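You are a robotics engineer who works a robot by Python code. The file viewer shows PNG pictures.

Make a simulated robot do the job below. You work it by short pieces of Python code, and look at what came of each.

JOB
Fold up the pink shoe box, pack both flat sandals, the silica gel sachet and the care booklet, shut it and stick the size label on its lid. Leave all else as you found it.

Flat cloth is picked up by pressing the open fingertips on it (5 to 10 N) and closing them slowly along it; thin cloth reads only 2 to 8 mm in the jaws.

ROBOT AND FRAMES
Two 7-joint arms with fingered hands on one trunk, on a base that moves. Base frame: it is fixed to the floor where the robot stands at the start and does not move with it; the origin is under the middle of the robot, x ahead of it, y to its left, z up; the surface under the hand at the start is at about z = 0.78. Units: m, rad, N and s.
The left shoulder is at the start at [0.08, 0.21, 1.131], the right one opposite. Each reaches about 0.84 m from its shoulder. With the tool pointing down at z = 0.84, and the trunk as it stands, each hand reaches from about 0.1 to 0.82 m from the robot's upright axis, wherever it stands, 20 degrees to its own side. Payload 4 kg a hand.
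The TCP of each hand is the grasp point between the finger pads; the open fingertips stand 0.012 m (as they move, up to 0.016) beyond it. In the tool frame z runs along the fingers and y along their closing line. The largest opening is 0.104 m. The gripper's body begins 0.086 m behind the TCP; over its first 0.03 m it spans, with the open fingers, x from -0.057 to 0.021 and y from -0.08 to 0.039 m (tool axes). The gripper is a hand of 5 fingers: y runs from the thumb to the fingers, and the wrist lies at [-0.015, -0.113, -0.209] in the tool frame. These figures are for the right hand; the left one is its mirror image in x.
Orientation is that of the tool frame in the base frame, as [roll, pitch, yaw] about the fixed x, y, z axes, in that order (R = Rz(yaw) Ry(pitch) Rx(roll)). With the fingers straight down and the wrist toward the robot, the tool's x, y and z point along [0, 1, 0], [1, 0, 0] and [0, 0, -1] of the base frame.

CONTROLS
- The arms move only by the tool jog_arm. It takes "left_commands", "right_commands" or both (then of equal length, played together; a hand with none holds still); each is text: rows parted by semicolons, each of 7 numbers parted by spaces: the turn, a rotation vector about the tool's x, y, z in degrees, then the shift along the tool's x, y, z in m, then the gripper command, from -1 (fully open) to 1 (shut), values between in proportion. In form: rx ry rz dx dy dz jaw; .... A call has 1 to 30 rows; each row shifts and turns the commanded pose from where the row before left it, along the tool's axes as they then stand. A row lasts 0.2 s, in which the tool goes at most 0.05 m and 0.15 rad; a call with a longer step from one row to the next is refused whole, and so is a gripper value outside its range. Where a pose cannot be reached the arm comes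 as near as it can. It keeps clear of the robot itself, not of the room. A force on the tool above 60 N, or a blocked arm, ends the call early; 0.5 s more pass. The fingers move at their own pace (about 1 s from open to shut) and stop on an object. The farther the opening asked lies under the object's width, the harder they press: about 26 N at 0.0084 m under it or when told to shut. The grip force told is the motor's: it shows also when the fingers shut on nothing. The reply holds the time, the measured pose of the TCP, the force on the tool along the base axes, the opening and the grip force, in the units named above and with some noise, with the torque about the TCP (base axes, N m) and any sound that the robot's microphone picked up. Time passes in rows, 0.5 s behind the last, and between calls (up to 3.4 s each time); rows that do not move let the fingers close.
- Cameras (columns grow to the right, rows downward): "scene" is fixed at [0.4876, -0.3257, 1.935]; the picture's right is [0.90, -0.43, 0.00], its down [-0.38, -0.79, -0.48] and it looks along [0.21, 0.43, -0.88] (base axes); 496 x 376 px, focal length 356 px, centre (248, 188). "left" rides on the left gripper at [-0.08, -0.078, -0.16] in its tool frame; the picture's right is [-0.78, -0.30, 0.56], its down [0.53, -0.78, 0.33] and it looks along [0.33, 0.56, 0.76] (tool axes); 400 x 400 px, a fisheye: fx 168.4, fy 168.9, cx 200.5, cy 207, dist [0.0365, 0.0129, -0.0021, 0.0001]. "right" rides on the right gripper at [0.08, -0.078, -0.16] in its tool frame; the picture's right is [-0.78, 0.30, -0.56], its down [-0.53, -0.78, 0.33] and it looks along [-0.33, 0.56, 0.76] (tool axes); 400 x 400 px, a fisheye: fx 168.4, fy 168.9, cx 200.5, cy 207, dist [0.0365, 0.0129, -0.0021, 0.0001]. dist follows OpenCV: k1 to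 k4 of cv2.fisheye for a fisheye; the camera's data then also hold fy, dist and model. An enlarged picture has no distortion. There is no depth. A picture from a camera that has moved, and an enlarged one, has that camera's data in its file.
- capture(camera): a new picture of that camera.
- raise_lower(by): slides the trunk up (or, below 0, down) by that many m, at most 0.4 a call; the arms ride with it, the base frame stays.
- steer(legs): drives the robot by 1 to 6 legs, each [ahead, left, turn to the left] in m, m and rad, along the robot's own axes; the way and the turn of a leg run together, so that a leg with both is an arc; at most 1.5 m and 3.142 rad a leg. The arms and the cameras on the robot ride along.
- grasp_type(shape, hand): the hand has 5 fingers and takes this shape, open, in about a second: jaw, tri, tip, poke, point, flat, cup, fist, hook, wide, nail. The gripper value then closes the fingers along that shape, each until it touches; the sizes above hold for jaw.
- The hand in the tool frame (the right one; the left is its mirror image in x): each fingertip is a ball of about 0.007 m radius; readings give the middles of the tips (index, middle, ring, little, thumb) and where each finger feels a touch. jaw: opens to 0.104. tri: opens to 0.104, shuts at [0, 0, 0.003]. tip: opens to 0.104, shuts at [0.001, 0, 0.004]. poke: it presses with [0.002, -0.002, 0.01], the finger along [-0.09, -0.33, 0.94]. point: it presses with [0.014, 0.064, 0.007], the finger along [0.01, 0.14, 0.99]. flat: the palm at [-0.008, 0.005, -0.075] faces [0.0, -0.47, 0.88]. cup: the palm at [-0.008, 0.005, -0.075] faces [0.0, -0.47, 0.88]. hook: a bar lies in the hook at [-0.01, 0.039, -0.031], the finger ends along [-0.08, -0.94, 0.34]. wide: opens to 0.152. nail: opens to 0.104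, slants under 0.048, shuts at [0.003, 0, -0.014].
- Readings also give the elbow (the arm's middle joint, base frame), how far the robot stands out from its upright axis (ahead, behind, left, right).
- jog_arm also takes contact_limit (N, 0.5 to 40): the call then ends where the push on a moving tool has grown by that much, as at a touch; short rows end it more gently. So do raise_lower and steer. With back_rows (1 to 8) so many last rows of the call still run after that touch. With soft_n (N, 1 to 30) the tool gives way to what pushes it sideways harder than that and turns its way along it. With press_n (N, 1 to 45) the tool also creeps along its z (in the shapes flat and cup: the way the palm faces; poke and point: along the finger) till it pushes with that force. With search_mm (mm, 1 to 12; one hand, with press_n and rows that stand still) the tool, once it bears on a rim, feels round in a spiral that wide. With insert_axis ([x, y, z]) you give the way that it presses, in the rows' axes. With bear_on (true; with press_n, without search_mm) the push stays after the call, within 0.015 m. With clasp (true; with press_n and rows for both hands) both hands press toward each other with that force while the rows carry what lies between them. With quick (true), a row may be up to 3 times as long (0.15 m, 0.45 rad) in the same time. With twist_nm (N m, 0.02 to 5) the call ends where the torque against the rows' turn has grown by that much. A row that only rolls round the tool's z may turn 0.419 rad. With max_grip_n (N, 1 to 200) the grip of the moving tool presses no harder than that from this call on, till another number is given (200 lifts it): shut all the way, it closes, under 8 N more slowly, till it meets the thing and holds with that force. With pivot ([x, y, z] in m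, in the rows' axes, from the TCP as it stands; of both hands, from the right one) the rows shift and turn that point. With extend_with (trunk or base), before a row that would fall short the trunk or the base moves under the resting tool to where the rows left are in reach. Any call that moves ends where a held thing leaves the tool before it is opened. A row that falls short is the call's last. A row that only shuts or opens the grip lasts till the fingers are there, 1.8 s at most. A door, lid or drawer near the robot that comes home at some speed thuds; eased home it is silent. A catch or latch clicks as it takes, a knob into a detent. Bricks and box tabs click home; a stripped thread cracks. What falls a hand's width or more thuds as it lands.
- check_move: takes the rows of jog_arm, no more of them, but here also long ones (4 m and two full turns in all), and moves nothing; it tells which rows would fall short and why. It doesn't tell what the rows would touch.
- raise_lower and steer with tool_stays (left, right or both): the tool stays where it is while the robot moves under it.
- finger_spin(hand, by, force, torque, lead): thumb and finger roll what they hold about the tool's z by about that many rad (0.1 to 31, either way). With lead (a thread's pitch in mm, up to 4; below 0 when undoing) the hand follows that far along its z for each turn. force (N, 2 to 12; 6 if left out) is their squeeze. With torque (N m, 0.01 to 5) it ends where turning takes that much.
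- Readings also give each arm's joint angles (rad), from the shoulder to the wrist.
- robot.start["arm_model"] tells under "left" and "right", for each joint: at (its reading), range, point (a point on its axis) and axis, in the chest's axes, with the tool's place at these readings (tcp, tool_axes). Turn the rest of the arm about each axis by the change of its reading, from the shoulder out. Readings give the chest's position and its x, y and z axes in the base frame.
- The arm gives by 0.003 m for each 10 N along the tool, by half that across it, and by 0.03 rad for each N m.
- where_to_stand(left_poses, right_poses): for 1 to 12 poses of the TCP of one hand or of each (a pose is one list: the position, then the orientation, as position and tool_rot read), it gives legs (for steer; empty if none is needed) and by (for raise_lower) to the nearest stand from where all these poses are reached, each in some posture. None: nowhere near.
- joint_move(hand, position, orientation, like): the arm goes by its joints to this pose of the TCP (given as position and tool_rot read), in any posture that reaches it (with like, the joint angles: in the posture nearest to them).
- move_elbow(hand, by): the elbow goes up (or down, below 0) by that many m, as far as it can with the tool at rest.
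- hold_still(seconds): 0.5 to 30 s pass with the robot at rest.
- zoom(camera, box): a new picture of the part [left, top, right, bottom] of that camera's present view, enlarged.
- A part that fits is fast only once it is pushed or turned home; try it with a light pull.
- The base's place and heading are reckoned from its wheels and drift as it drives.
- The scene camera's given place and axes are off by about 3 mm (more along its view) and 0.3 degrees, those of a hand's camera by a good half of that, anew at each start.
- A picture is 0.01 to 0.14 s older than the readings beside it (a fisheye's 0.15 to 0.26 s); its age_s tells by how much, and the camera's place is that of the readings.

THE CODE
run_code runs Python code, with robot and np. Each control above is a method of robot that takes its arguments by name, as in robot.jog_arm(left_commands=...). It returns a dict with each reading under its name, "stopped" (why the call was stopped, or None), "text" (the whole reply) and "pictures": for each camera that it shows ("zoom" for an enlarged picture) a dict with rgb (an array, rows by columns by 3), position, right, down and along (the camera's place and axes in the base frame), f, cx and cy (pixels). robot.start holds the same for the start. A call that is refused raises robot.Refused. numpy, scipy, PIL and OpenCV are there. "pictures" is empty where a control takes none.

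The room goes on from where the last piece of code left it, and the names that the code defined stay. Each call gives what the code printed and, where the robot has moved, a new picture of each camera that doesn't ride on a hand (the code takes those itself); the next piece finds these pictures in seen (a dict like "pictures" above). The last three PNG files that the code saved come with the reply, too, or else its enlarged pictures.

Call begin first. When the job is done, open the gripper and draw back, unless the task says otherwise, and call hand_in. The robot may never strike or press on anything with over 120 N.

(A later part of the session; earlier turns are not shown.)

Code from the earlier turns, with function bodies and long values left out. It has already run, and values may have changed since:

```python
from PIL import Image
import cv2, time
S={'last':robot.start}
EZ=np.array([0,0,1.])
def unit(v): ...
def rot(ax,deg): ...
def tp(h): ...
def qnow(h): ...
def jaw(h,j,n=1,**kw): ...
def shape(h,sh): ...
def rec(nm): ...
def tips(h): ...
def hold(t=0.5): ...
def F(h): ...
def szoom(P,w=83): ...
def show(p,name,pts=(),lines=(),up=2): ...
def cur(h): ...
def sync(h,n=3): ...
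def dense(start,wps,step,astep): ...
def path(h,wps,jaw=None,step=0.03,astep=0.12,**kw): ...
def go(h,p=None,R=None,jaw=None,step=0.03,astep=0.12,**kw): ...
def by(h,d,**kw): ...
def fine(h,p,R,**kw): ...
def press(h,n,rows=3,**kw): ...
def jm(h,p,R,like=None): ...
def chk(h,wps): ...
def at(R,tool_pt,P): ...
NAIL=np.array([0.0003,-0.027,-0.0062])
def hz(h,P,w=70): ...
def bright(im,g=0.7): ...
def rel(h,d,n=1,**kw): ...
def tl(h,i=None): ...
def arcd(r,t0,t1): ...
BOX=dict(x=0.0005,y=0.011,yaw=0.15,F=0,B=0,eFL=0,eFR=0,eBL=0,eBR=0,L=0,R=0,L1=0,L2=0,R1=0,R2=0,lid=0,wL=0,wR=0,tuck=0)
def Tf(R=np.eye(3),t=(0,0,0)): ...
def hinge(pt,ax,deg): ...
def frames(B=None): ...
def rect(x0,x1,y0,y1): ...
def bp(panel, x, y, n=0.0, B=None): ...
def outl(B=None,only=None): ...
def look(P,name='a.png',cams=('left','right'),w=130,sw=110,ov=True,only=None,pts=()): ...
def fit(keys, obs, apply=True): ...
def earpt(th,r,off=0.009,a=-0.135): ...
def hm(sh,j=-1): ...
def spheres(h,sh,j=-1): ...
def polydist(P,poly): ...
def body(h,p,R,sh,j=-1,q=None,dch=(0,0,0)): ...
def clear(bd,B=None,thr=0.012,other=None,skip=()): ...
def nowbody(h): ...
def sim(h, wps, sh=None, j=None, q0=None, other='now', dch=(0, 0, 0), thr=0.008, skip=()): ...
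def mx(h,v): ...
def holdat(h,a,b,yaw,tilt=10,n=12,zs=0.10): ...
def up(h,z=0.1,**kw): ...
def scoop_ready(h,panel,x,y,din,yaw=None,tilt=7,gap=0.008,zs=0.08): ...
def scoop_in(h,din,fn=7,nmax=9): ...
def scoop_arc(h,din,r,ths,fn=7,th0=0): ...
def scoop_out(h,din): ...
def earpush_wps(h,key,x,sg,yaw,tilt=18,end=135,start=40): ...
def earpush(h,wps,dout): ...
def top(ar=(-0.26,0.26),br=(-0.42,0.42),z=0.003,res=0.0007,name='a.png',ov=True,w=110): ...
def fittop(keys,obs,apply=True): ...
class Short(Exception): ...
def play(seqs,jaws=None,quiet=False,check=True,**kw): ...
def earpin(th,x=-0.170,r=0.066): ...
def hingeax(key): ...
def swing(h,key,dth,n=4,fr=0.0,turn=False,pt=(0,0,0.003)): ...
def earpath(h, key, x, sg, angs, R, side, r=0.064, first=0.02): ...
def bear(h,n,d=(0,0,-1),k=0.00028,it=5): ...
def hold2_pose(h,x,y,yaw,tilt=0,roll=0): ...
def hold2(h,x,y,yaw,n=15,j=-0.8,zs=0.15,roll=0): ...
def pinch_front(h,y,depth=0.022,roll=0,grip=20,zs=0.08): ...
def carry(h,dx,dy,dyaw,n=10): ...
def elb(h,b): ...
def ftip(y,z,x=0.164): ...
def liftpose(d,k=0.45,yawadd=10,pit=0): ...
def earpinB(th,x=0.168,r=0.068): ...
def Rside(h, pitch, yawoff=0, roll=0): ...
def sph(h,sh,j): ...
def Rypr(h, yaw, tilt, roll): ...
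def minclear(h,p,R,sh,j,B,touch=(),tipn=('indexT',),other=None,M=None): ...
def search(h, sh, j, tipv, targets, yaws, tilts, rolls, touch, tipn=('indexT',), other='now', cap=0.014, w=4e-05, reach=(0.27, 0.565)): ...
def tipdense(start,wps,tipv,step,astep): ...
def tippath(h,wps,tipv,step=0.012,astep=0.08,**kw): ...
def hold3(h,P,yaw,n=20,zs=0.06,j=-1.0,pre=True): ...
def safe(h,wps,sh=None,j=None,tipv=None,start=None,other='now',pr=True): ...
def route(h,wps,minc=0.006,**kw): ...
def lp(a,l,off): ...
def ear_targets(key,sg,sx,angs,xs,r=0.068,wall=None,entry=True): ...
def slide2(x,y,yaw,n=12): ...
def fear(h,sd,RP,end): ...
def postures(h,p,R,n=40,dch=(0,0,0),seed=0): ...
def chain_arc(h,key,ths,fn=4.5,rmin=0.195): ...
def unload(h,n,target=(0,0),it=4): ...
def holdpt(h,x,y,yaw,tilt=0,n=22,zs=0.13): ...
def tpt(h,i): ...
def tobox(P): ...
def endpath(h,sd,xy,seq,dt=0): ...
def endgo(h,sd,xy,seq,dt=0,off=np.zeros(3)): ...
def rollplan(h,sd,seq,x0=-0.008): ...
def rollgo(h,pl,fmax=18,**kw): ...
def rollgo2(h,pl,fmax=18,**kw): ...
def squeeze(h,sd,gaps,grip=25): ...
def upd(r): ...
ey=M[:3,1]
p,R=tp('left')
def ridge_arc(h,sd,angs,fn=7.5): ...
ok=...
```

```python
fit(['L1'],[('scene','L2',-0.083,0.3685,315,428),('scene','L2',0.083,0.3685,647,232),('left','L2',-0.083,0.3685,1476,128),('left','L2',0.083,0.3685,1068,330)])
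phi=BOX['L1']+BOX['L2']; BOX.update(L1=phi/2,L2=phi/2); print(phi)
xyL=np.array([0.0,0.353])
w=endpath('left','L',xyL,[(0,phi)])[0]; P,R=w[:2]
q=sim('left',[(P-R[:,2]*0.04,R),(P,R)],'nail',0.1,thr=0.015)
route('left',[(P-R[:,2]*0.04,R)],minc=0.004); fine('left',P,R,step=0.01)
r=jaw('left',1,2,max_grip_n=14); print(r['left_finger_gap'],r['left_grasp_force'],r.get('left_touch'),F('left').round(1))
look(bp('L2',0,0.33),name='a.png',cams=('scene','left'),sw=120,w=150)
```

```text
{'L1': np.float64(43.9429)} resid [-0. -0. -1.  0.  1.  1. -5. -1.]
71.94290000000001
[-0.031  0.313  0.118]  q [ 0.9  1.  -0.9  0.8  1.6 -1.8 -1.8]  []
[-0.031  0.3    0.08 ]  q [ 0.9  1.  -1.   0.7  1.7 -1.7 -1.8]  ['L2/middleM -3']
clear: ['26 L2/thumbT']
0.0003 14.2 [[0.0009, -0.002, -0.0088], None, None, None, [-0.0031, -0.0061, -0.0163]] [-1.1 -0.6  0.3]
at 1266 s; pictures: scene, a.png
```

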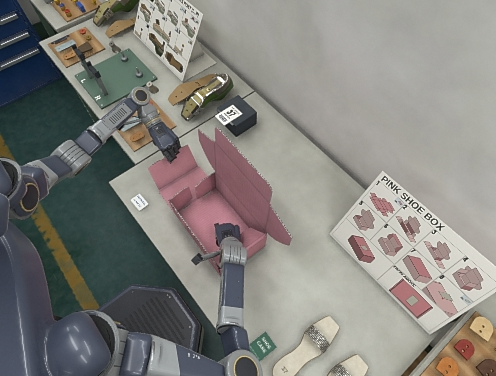

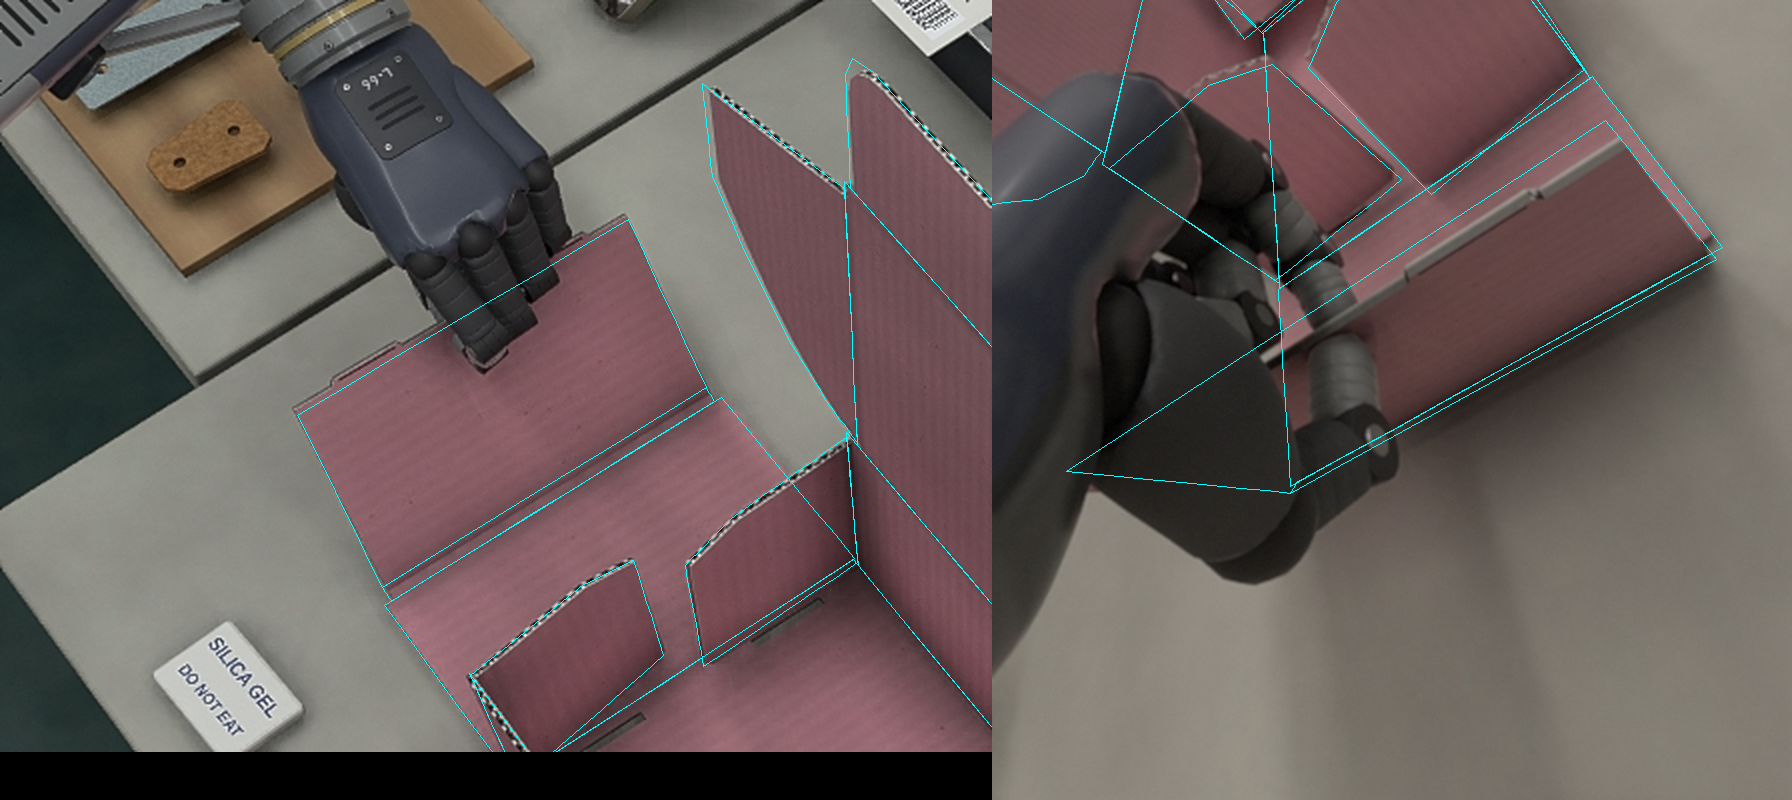

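```python
seq=[(6,78),(12,84),(20,90),(35,100),(50,108),(65,115),(78,122),(86,127),(91,131)]
q=sim('left',endpath('left','L',xyL,seq[-3:]),'nail',1,skip=('L2',),thr=0.02)
ok=endgo('left','L',xyL,seq)
look(bp('L',0,0.22),name='a.png',cams=('scene','left'),sw=120,w=150)
```

```text
[-0.036  0.141  0.181] {'L': 78, 'L1': 22.0, 'L2': 22.0} q [ 0.5  1.4 -1.4  1.4  1.4 -1.6 -0.7]  []
[-0.036  0.12   0.179] {'L': 86, 'L1': 20.5, 'L2': 20.5} q [ 0.4  1.5 -1.5  1.3  1.4 -1.6 -0.6]  []
[-0.037  0.106  0.176] {'L': 91, 'L1': 20.0, 'L2': 20.0} q [ 0.3  1.5 -1.6  1.3  1.5 -1.6 -0.6]  []
{'L': 6, 'L1': 36.0, 'L2': 36.0} [-1.8 -1.2 -1. ] [ 0.1 -1.5 17.7] 0.0003  
{'L': 12, 'L1': 36.0, 'L2': 36.0} [-0.1 -0.9 -1.9] [-0.8 -2.6 19. ] 0.0003  
{'L': 20, 'L1': 35.0, 'L2': 35.0} [ 0.  -1.1 -3. ] [-0.8 -0.9 18.8] 0.0003  
{'L': 35, 'L1': 32.5, 'L2': 32.5} [ 1.8 -0.5 -1.6] [-1.5 -0.7 18.7] 0.0003  
{'L': 50, 'L1': 29.0, 'L2': 29.0} [-2.5  0.2 -3.1] [ 0.5 -1.2 16.7] 0.0003  
{'L': 65, 'L1': 25.0, 'L2': 25.0} [-2.9  0.9 -2.5] [ 0.3 -0.8 17.6] 0.0003  
{'L': 78, 'L1': 22.0, 'L2': 22.0} [-2.4  0.8 -3.4] [ 0.7 -0.8 17.8] 0.0003  
{'L': 86, 'L1': 20.5, 'L2': 20.5} [-1.9  1.6 -3.2] [ 1.5  0.9 16.9] 0.0003  
{'L': 91, 'L1': 20.0, 'L2': 20.0} [ 0.2  1.8 -1.8] [ 1.4  0.3 18.3] 0.0003
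at 1276 s; pictures: scene, a.png
```

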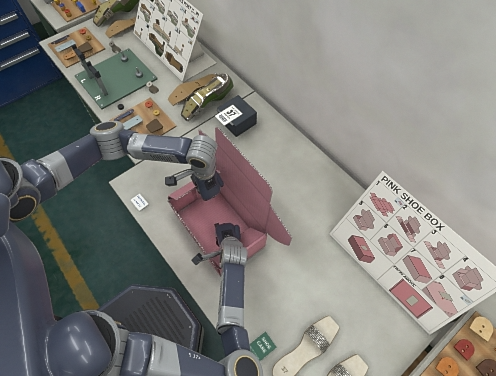

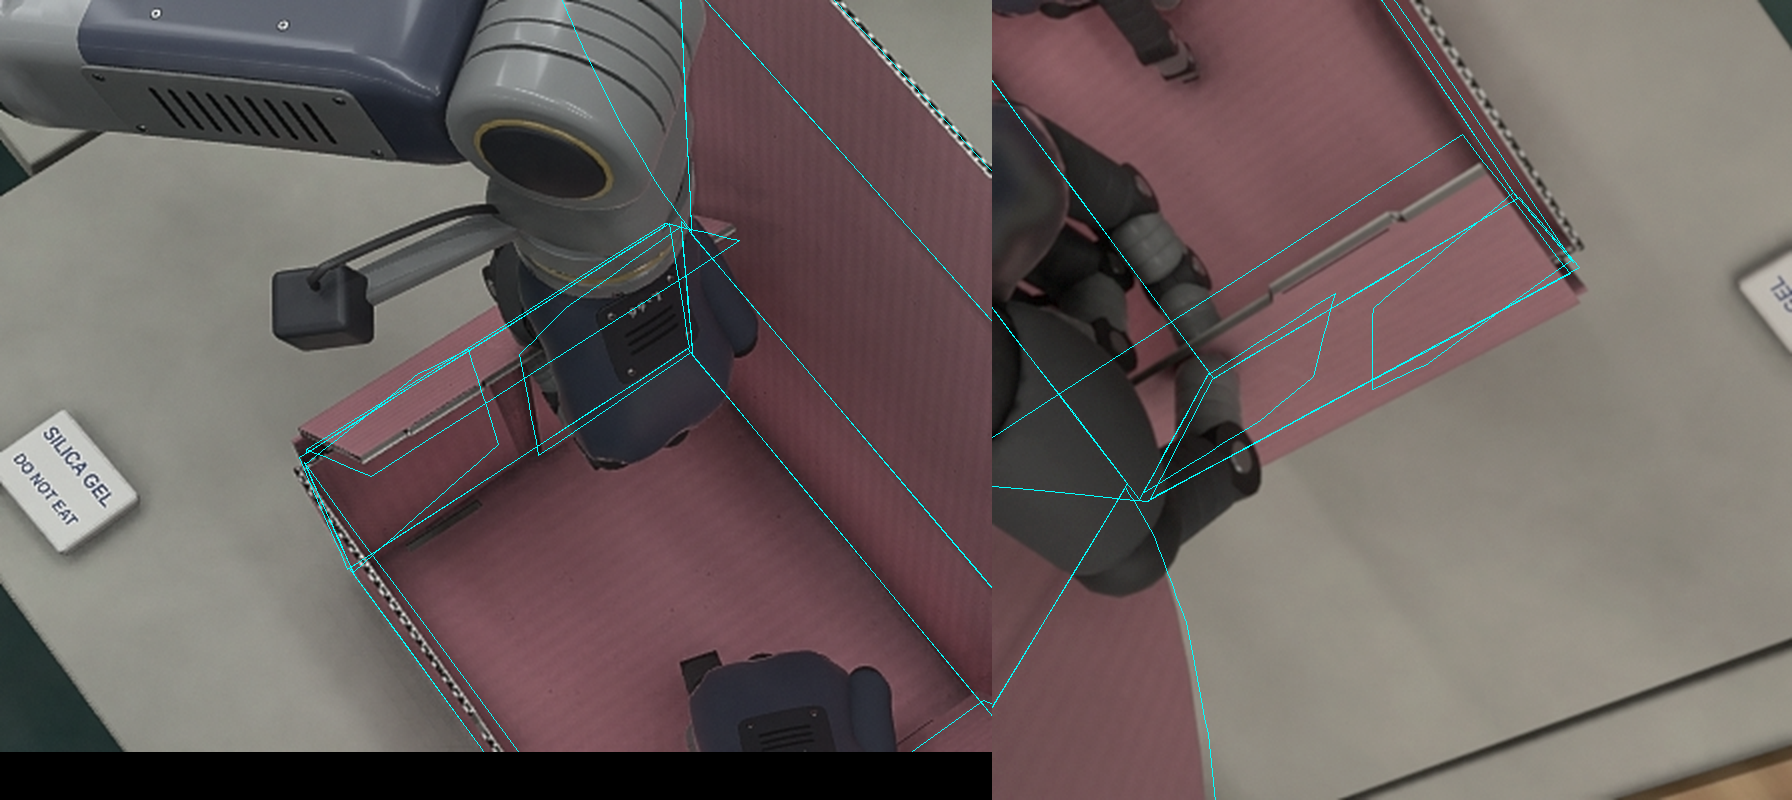

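```python
ok=endgo('left','L',xyL,[(94,136),(96,142)])
ok=endgo('left','L',xyL,[(88,136),(76,126),(66,118)])
jaw('left',0.1); hold(0.5)
p,R=tp('left'); print(S['last'].get('left_touch'))
rel('left',-R[:,2]*0.04+ey*0.015,4); rel('left',EZ*0.02+ey*0.06,3)
shape('left','jaw'); jaw('left',-1)
BOX.update(L=58,L1=28,L2=28)
look(bp('L',0,0.25),name='a.png',cams=('scene','left'),sw=120,w=170)
```

```text
{'L': 94, 'L1': 21.0, 'L2': 21.0} [ 1.5  1.5 -2.3] [-0.1 -0.4 19.3] 0.0003  
{'L': 96, 'L1': 23.0, 'L2': 23.0} [ 2.2  2.2 -2.2] [ 0.1  1.1 18.2] 0.0003  
{'L': 88, 'L1': 24.0, 'L2': 24.0} [ 2.7  0.2 -1.4] [ 0.6  0.3 18.4] 0.0003  
{'L': 76, 'L1': 25.0, 'L2': 25.0} [ 2.9  0.3 -2.3] [ 0.   0.2 17.6] 0.0003  
{'L': 66, 'L1': 26.0, 'L2': 26.0} [ 0.2 -0.5 -1.3] [ 0.4 -1.3 17.8] 0.0003  
None
at 1288 s; pictures: scene, a.png
```

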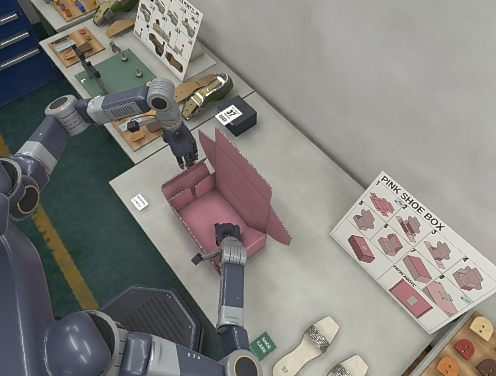

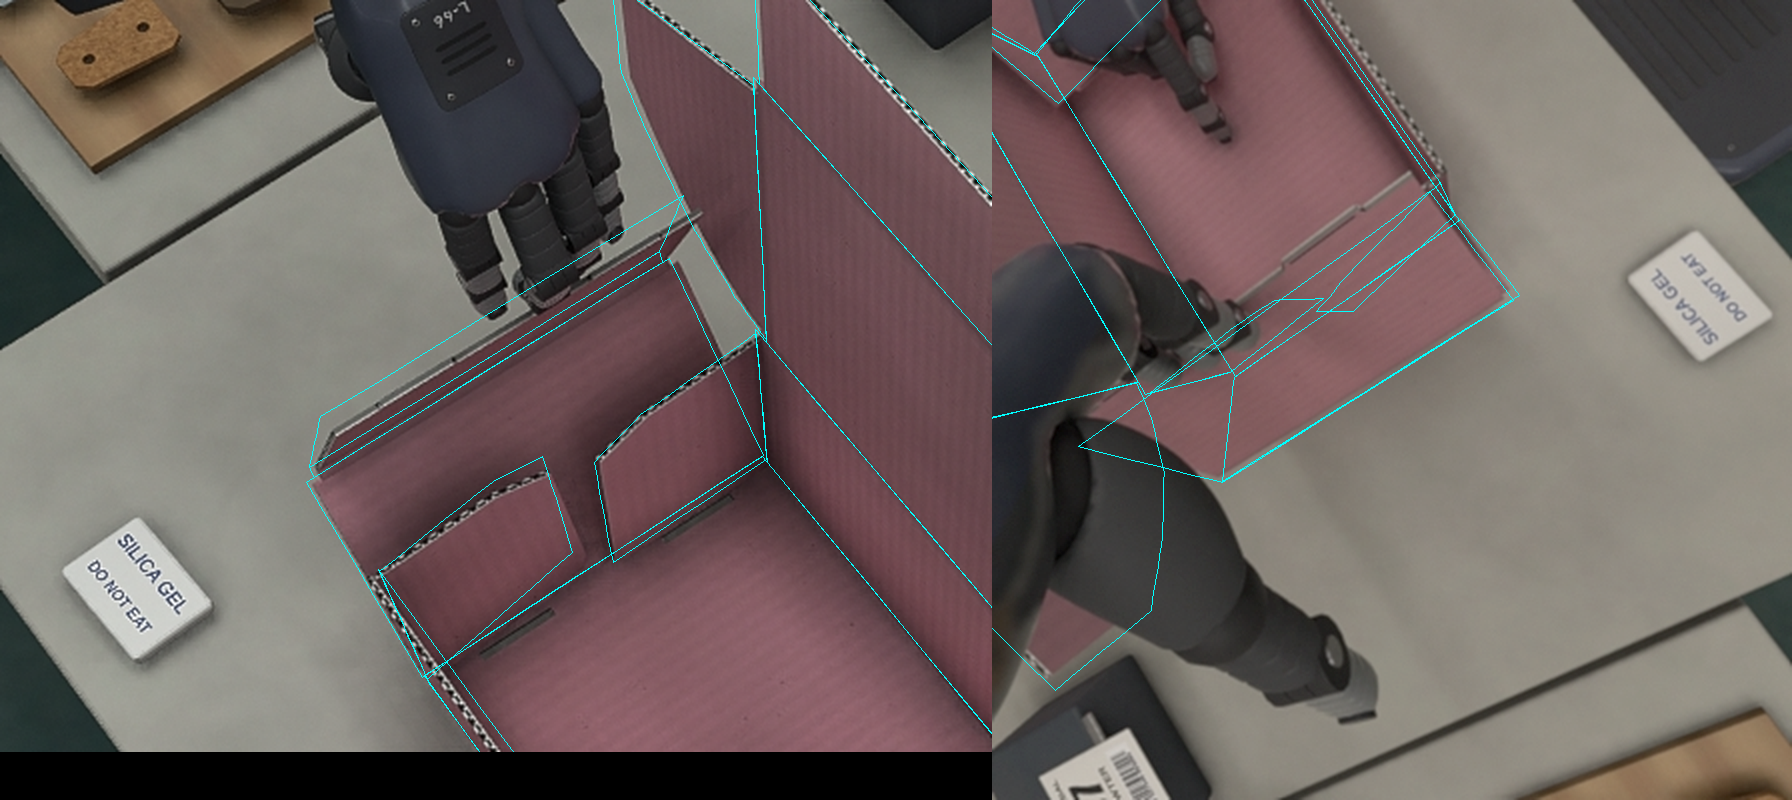

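```python
fit(['x','y','yaw','L','L1','F','B'],[('scene','L',-0.0905,0.256,313,480),('scene','L',0.0905,0.256,681,262),('scene','L2',0.083,0.3685,700,213),('scene','L2',-0.083,0.3685,331,435),('scene','F',-0.197,0.143,372,580),('scene','B',0.1985,0.143,757,335),('left','L2',-0.083,0.3685,1410,173),('left','L',-0.0905,0.256,1513,297),('scene','base',0.0895,0.143,768,461),('scene','wL',0.332,0.235,631,80)])
M=frames()['base']; ex=M[:3,0]; ey=M[:3,1]
phi=BOX['L']+BOX['L1']+BOX['L2']; print(phi)
seq=[(BOX['L'],phi,0.075,20,1),(75,134,0.075,20,1),(88,147,0.072,20,1),(88,160,0.068,18,1),(88,172,0.066,20,0.04),(90,181,0.066,21,0.025)]
pl=rollplan('left','L',seq); q=qnow('left')
for p,R,ch,j in pl:
    print('j %.2f'%j,end=' '); q=sim('left',[(p,R,ch)],'jaw',j,q0=q,thr=0.008)
p,R=pl[0][:2]
route('left',[(p+ey*0.03+EZ*0.04,R),(p+ey*0.015+EZ*0.005,R)],minc=0.003)
rollgo2('left',pl,max_grip_n=26)
look(bp('L',0,0.25),name='a.png',cams=('scene','left'),sw=120,w=170)
```

```text
{'x': np.float64(-0.0459), 'y': np.float64(0.005), 'yaw': np.float64(-3.8619), 'L': np.float64(55.0663), 'L1': np.float64(33.3504), 'F': np.float64(87.0252), 'B': np.float64(91.2388)} resid [  4.   5.   5.  10.   5.   9.   4.  -2.   5.   7.   2.  24.   8.   8.  -1.  -1.  16.  21. -29. -63.]
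116.41669999999999
j -1.00 [-0.038  0.247  0.152] {'L': np.float64(55.0663), 'L1': np.float64(30.675199999999997), 'L2': np.float64(30.675199999999997)} q [ 0.9  1.1 -1.2  1.   1.9 -1.7 -1.6]  ['L2/middleT 0']
j -1.00 [-0.041  0.19   0.157] {'L': 75, 'L1': 29.5, 'L2': 29.5} q [ 0.9  1.  -1.2  1.2  1.9 -1.5 -1.5]  ['L2/middleT -0']
j -1.00 [-0.044  0.154  0.146] {'L': 88, 'L1': 29.5, 'L2': 29.5} q [ 0.9  1.  -1.2  1.2  1.9 -1.5 -1.4]  ['L2/middleT -0']
j -1.00 [-0.044  0.149  0.133] {'L': 88, 'L1': 36.0, 'L2': 36.0} q [ 0.8  1.  -1.2  1.2  1.8 -1.5 -1.4]  ['L2/middleT -0']
j -1.00 [-0.045  0.144  0.117] {'L': 88, 'L1': 42.0, 'L2': 42.0} q [ 0.8  0.9 -1.2  1.2  1.8 -1.5 -1.5]  ['L2/middleT -1']
j -0.87 [-0.045  0.134  0.106] {'L': 90, 'L1': 45.5, 'L2': 45.5} q [ 0.8  0.9 -1.2  1.2  1.8 -1.4 -1.5]  ['L2/middleT -1']
clear: ['6 L2/middleT', '16 L2/middleT']
{'L': np.float64(55.0663), 'L1': np.float64(30.675199999999997), 'L2': np.float64(30.675199999999997)} F [-0.7 -0.7  0.4] [-0.1 -1.  17. ] gap 0.1025 0.2 []
{'L': 75, 'L1': 29.5, 'L2': 29.5} F [-0.4 -1.1  0.4] [ 0.  -1.1 17.4] gap 0.1025 0.1 []
{'L': 88, 'L1': 29.5, 'L2': 29.5} F [-0.1  0.8  0.4] [ 0.7 -1.  18.1] gap 0.103 0.1 [None, [0.006, 0.086, 0.156], None, None, None]
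{'L': 88, 'L1': 36.0, 'L2': 36.0} F [ 0.  -0.7  0.5] [-0.1 -1.2 18.2] gap 0.1031 0.0 [None, [0.005, 0.082, 0.14], None, None, None]
{'L': 88, 'L1': 42.0, 'L2': 42.0} F [0.8 0.1 0.3] [ 0.5  0.2 16.1] gap 0.1031 0.1 [None, [0.003, 0.076, 0.124], None, None, None]
{'L': 90, 'L1': 45.5, 'L2': 45.5} F [-1.  -0.2  0.6] [ 0.4 -0.9 17.5] gap 0.0934 0.0 [None, [0.003, 0.073, 0.115], None, None, None]
at 1300 s; pictures: scene, a.png
```

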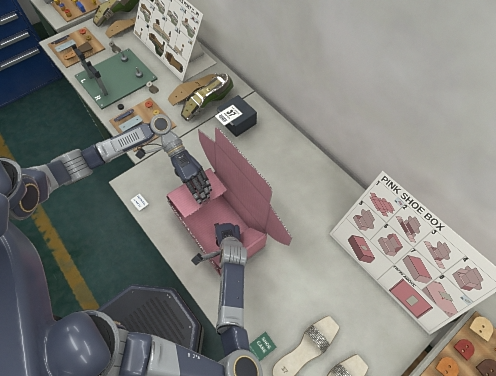

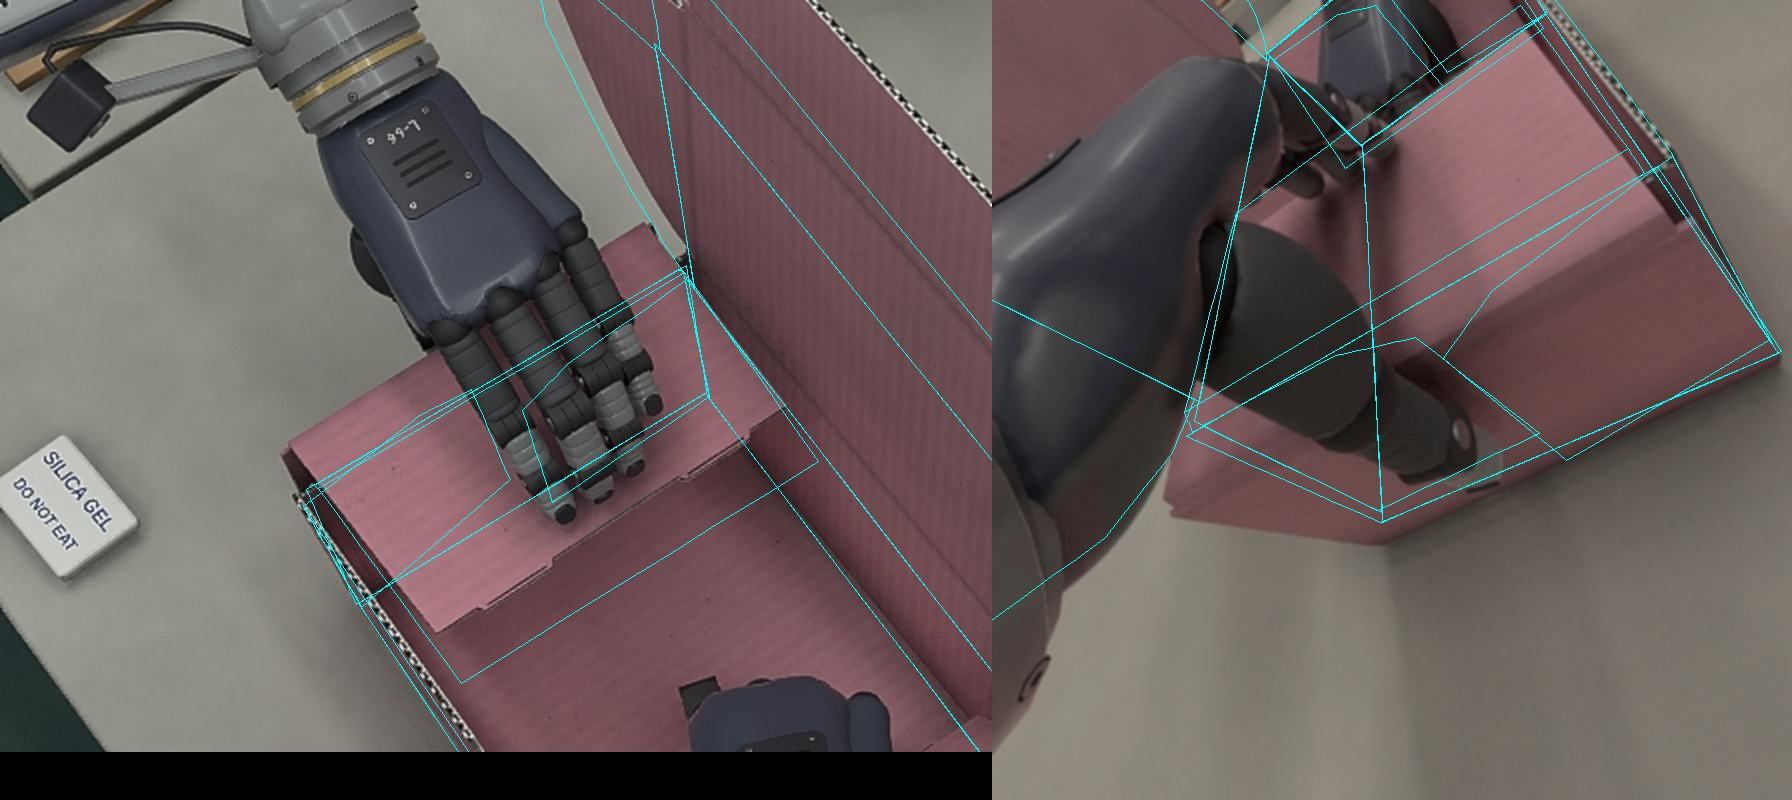

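```python
BOX.update(x=-0.0407,y=0.0145,yaw=-2.2,B=87.3,F=88,L=82,L1=48,L2=48)
fit(['x','y','yaw','L','L1','F'],[('scene','F',-0.197,0.143,297,497),('scene','L',-0.0905,0.256,283,452),('scene','L',0.0905,0.256,648,224),('scene','L2',-0.083,0.3685,434,632),('scene','L2',0.083,0.3685,787,408),('left','L',0.0905,0.147,1382,541),('left','L',0.0905,0.256,1168,514),('left','L',-0.0905,0.256,1692,220),('left','L',-0.0905,0.147,1779,360)])
M=frames()['base']; ex=M[:3,0]; ey=M[:3,1]
print([tobox(t) for t in tips('left')])
look(bp('L',0,0.25),name='a.png',cams=('scene','left'),sw=120,w=170)
```

```text
{'x': np.float64(-0.0407), 'y': np.float64(0.0101), 'yaw': np.float64(-2.2784), 'L': np.float64(80.8549), 'L1': np.float64(48.789), 'F': np.float64(86.5311)} resid [ 2.  3.  0.  3.  7.  2.  6.  0.  2. -3. -2.  2.  5. -1.  4.  5.  5. -0.]
[array([-0.0162,  0.0696,  0.1218]), array([-0.    ,  0.0694,  0.1209]), array([0.0164, 0.0689, 0.1253]), array([0.0329, 0.0775, 0.1414]), array([-0.0079,  0.1751,  0.0822])]
at 1300 s; pictures: a.png
```

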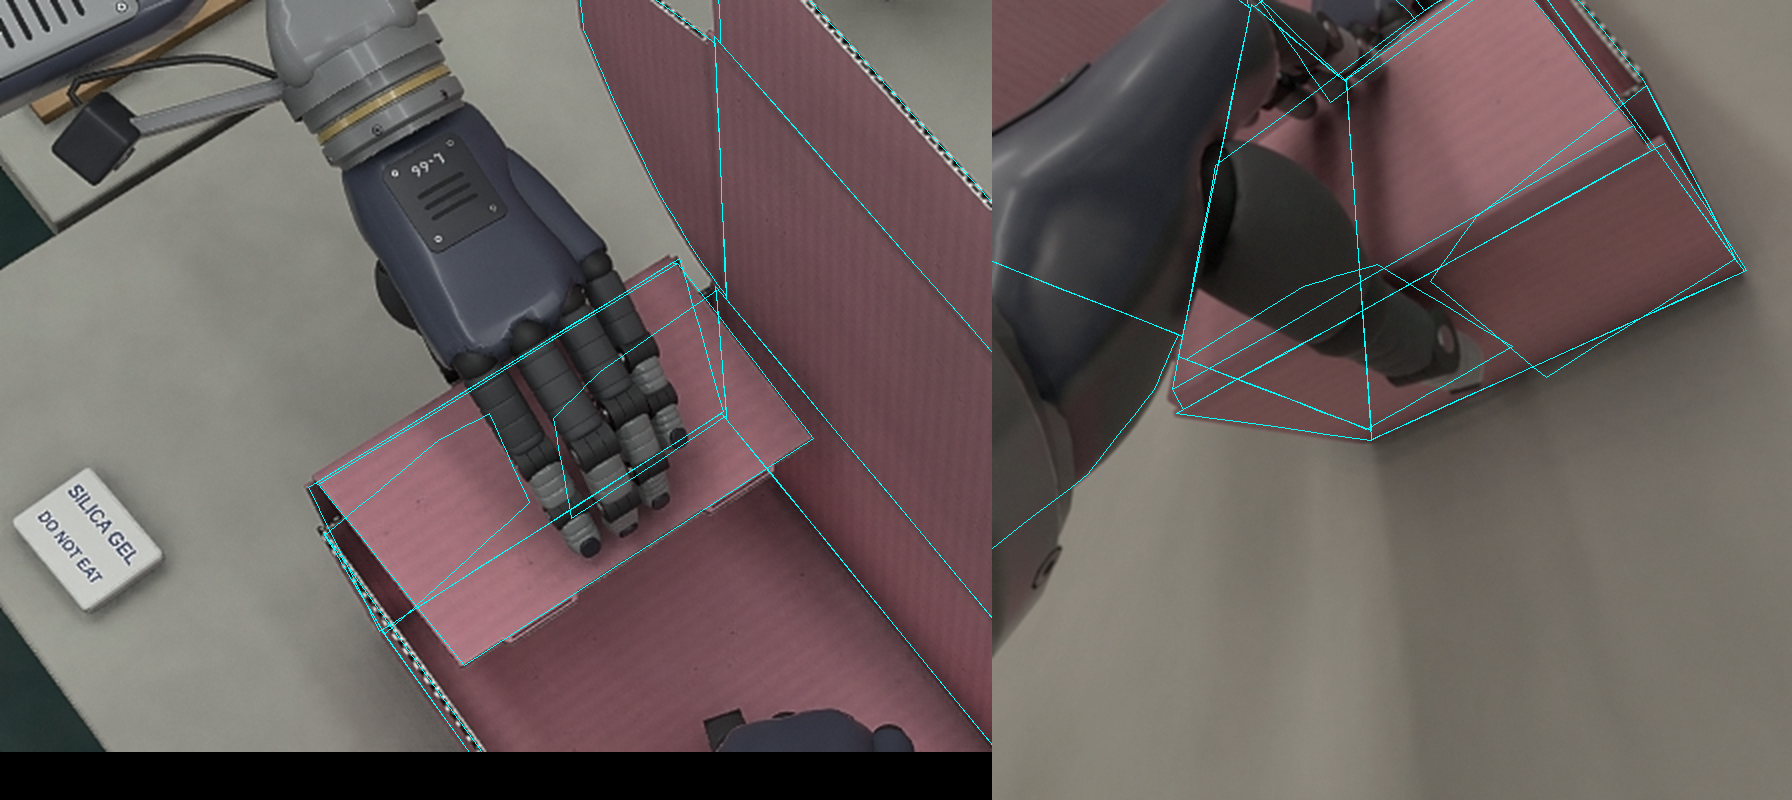

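```python
seq=[(90,182,0.07,21,0.010),(90,188,0.07,20,0.002),(90,197,0.07,16,0.001),(90,207,0.07,12,0.001),(90,216,0.07,8,0.001),(90,225,0.07,5,0.001),(90,234,0.07,2,0.001),(90,243,0.07,0,0.001),(90,251,0.07,0,0.001)]
rollgo2('left',rollplan('left','L',seq))
look(bp('base',0,0.13)+[0,0,0.04],name='a.png',cams=('scene','right'),sw=83,w=100,ov=False)
```

```text
{'L': 90, 'L1': 46.0, 'L2': 46.0} F [-0.6 -0.5  0.5] [ 0.8 -0.2 16.7] gap 0.0778 2.3 [[-0.014, 0.079, 0.112], None, None, None, None]
   ## t=1302.1 stopped in row 1 (left hand): the held thing left the tool; the commanded pose is now the measured one
{'L': 90, 'L1': 49.0, 'L2': 49.0} F [ 0.7 -0.1  1.1] [0.3 0.4 0.9] gap 0.0787 0.1 [None, [0.001, 0.067, 0.108], None, None, None]
{'L': 90, 'L1': 53.5, 'L2': 53.5} F [-0.4 -0.6  1.1] [1.3 1.  2.5] gap 0.0712 0.1 [[-0.017, 0.073, 0.096], None, None, None, None]
{'L': 90, 'L1': 58.5, 'L2': 58.5} F [-0.1 -0.5  0.9] [0.2 0.5 1.3] gap 0.0702 0.0 [[-0.017, 0.076, 0.084], [0.001, 0.075, 0.084], None, None, None]
{'L': 90, 'L1': 63.0, 'L2': 63.0} F [-0.2 -0.4  1.6] [0.6 0.  2.2] gap 0.0647 0.1 [[-0.016, 0.079, 0.074], [0.002, 0.08, 0.074], None, None, None]
{'L': 90, 'L1': 67.5, 'L2': 67.5} F [0.3 0.4 0.4] [-0.7 -0.   2.7] gap 0.0522 1.5 [[-0.017, 0.09, 0.065], None, [0.017, 0.092, 0.069], None, [-0.01, 0.144, 0.064]]
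   ## t=1313.1 stopped in row 2 (left hand): the held thing left the tool; the commanded pose is now the measured one
{'L': 90, 'L1': 72.0, 'L2': 72.0} F [0.2 2.3 0.2] [-0.5 -0.9  1.1] gap 0.0447 4.4 [[-0.014, 0.1, 0.056], None, None, None, [-0.009, 0.147, 0.059]]
   ## t=1317.0 stopped in row 2 (left hand): the held thing left the tool; the commanded pose is now the measured one
{'L': 90, 'L1': 76.5, 'L2': 76.5} F [ 0.5 -0.8  0.7] [0.6 0.  1.5] gap 0.0419 0.0 [[-0.015, 0.106, 0.049], [0.003, 0.107, 0.05], None, None, None]
{'L': 90, 'L1': 80.5, 'L2': 80.5} F [ 0.2 -0.3 -0.1] [ 0.3 -0.2  1.4] gap 0.0294 2.9 [[-0.012, 0.118, 0.045], [0.004, 0.118, 0.045], None, None, [-0.008, 0.147, 0.047]]
at 1321 s; pictures: scene, a.png
```

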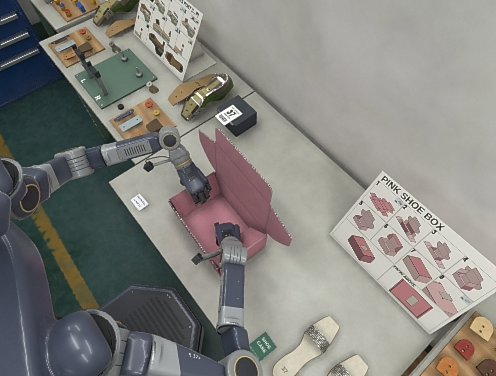

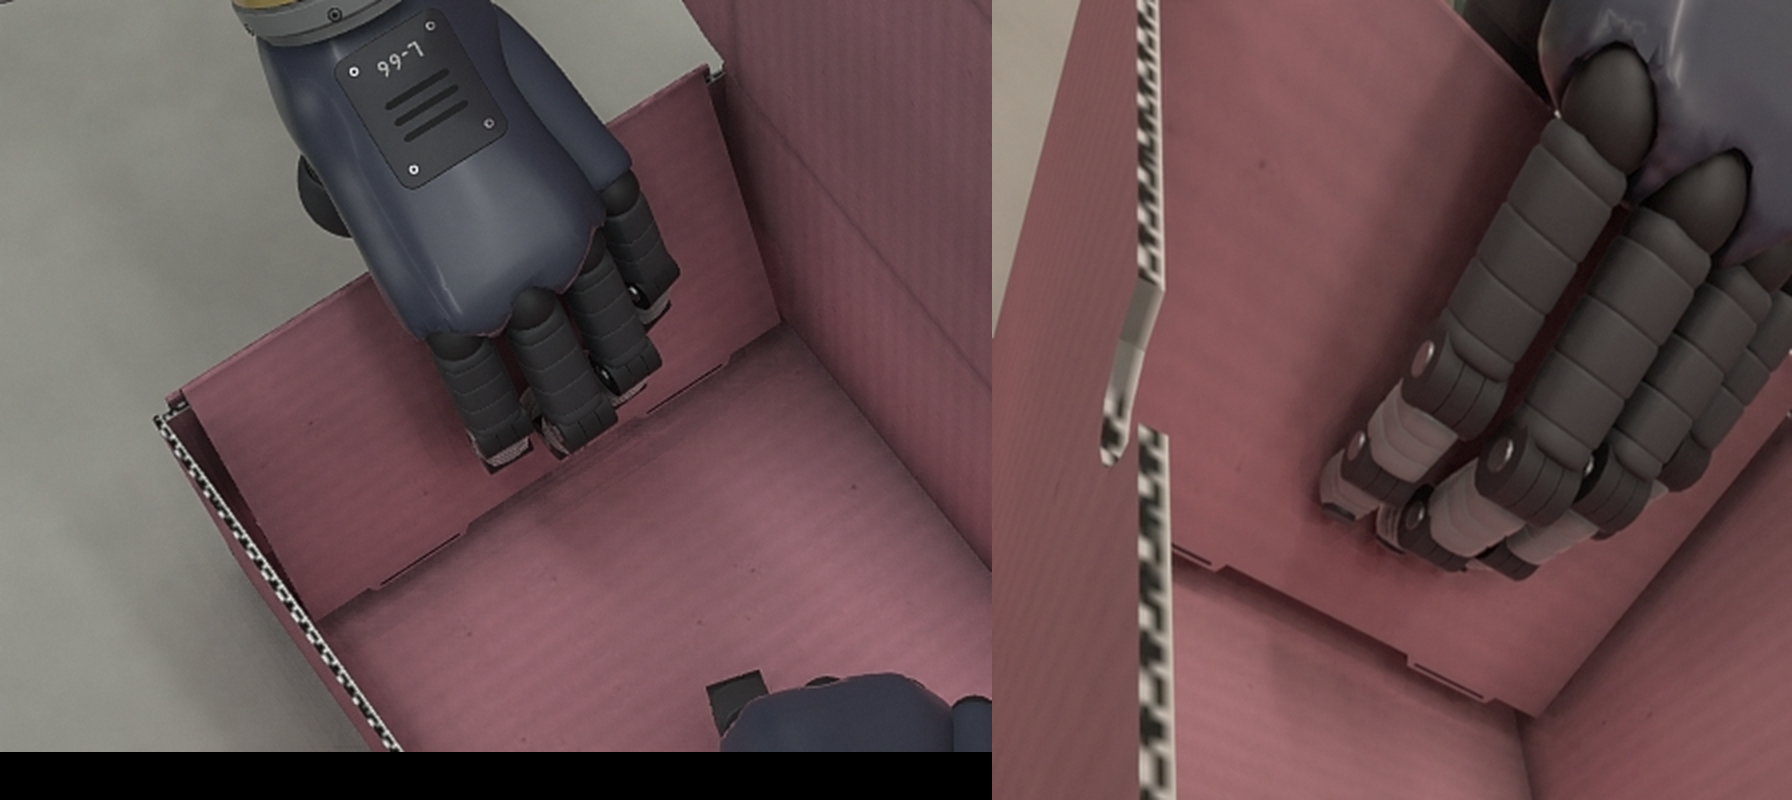

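```python
ims=[]
for g in [0.024,0.019,0.014,0.007,0.0]:
    squeeze('left','L',[g],grip=30); hold(0.5)
    p=hz('right',bp('base',0.045,0.132)+[0,0,0.008],36); ims.append(cv2.resize(p['rgb'],(520,520)))
ims.append(cv2.resize(szoom(bp('base',0,0.14)+[0,0,0.04],70)['rgb'],(520,520)))
Image.fromarray(np.vstack([np.hstack(ims[:3]),np.hstack(ims[3:])])).save('a.png')
```

```text
0.024 F [-0.4  0.4  0.1] gap 0.0242 3.0 [[-0.013, 0.124, 0.046], [0.006, 0.124, 0.046], None, None, [-0.006, 0.147, 0.049]] None []
0.019 F [-0.8 -0.7 -0.5] gap 0.0206 4.6 [[-0.013, 0.128, 0.044], [0.004, 0.129, 0.046], None, None, [-0.008, 0.147, 0.047]] None []
0.014 F [-0.   0.7  0.5] gap 0.0161 6.3 [[-0.014, 0.134, 0.045], [0.002, 0.134, 0.045], None, [0.035, 0.135, 0.061], [-0.008, 0.15, 0.046]] None []
0.007 F [-1.3  1.4  0.2] gap 0.0111 15.5 [[-0.015, 0.139, 0.047], [0.003, 0.138, 0.047], None, [0.036, 0.138, 0.062], [-0.009, 0.148, 0.049]] None []
0.0 F [-0.9 -0.9 -0.4] gap 0.0076 25.8 [[-0.013, 0.137, 0.047], [0.002, 0.139, 0.048], [0.018, 0.14, 0.051], [0.034, 0.14, 0.064], [-0.009, 0.146, 0.05]] None []
at 1332 s; pictures: scene, a.png
```

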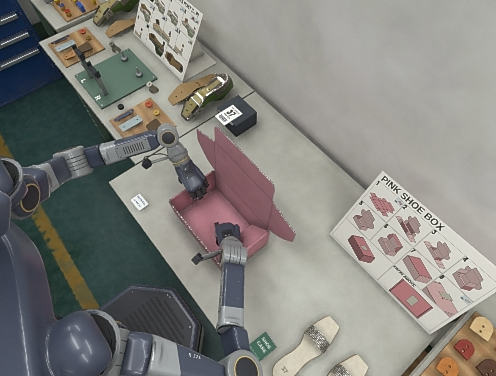

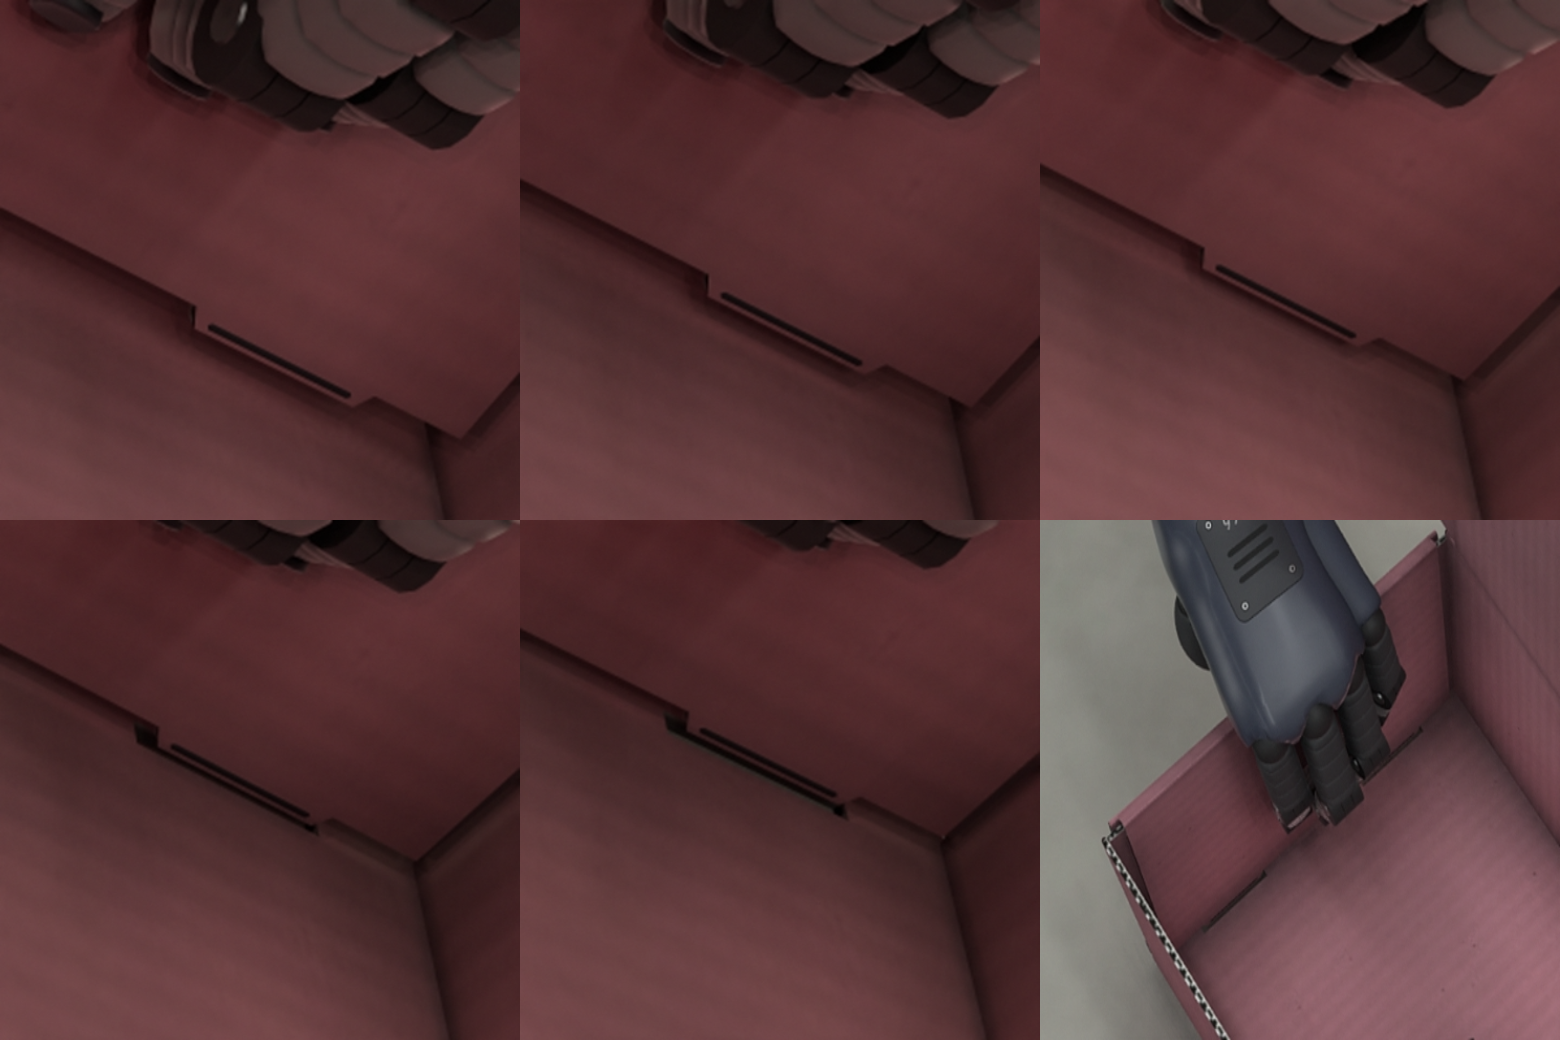

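```python
ims=[]
for k in range(6):
    rel('left',-EZ*0.002,2); r=hold(0.5); r=S['last']
    tt=[None if t is None else tobox(tpt('left',i)).round(3).tolist() for i,t in enumerate(r.get('left_touch') or [])]
    print(k,tp('left')[0],F('left').round(1),r['left_finger_gap'],tt)
    p=hz('right',bp('base',0.045,0.132)+[0,0,0.008],36); ims.append(cv2.resize(p['rgb'],(520,520)))
    if F('left')[2]>22: break
while len(ims)<6: ims.append(np.zeros_like(ims[0]))
Image.fromarray(np.vstack([np.hstack(ims[:3]),np.hstack(ims[3:])])).save('a.png')
```

```text
0 [-0.0419  0.1536  0.0503] [-1.3 -0.3  0.2] 0.0075 [[-0.011, 0.136, 0.047], [0.004, 0.137, 0.048], [0.02, 0.138, 0.05], [0.036, 0.138, 0.062], [-0.007, 0.146, 0.049]]
1 [-0.0413  0.1538  0.0482] [ 1.3 -0.2  1.2] 0.0079 [[-0.01, 0.137, 0.045], [0.005, 0.138, 0.045], [0.02, 0.138, 0.048], [0.036, 0.14, 0.061], [-0.005, 0.147, 0.046]]
2 [-0.0415  0.1537  0.048 ] [0.3 0.1 5.5] 0.0076 [[-0.011, 0.137, 0.046], [0.006, 0.137, 0.045], [0.02, 0.138, 0.048], [0.037, 0.139, 0.061], [-0.006, 0.147, 0.047]]
3 [-0.0428  0.1547  0.0471] [-0.5  0.9 10.1] 0.0078 [[-0.011, 0.138, 0.045], [0.003, 0.138, 0.044], [0.019, 0.139, 0.049], [0.036, 0.14, 0.06], [-0.007, 0.147, 0.046]]
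4 [-0.0428  0.1548  0.0469] [-1.4  0.6 11.3] 0.0078 [[-0.012, 0.138, 0.044], [0.004, 0.138, 0.043], [0.02, 0.14, 0.048], [0.035, 0.14, 0.06], [-0.007, 0.148, 0.046]]
5 [-0.0429  0.1546  0.0468] [-0.1  2.9 14.7] 0.0079 [[-0.013, 0.138, 0.045], [0.003, 0.14, 0.044], [0.02, 0.139, 0.048], [0.035, 0.14, 0.06], [-0.007, 0.148, 0.046]]
at 1340 s; pictures: scene, a.png
```

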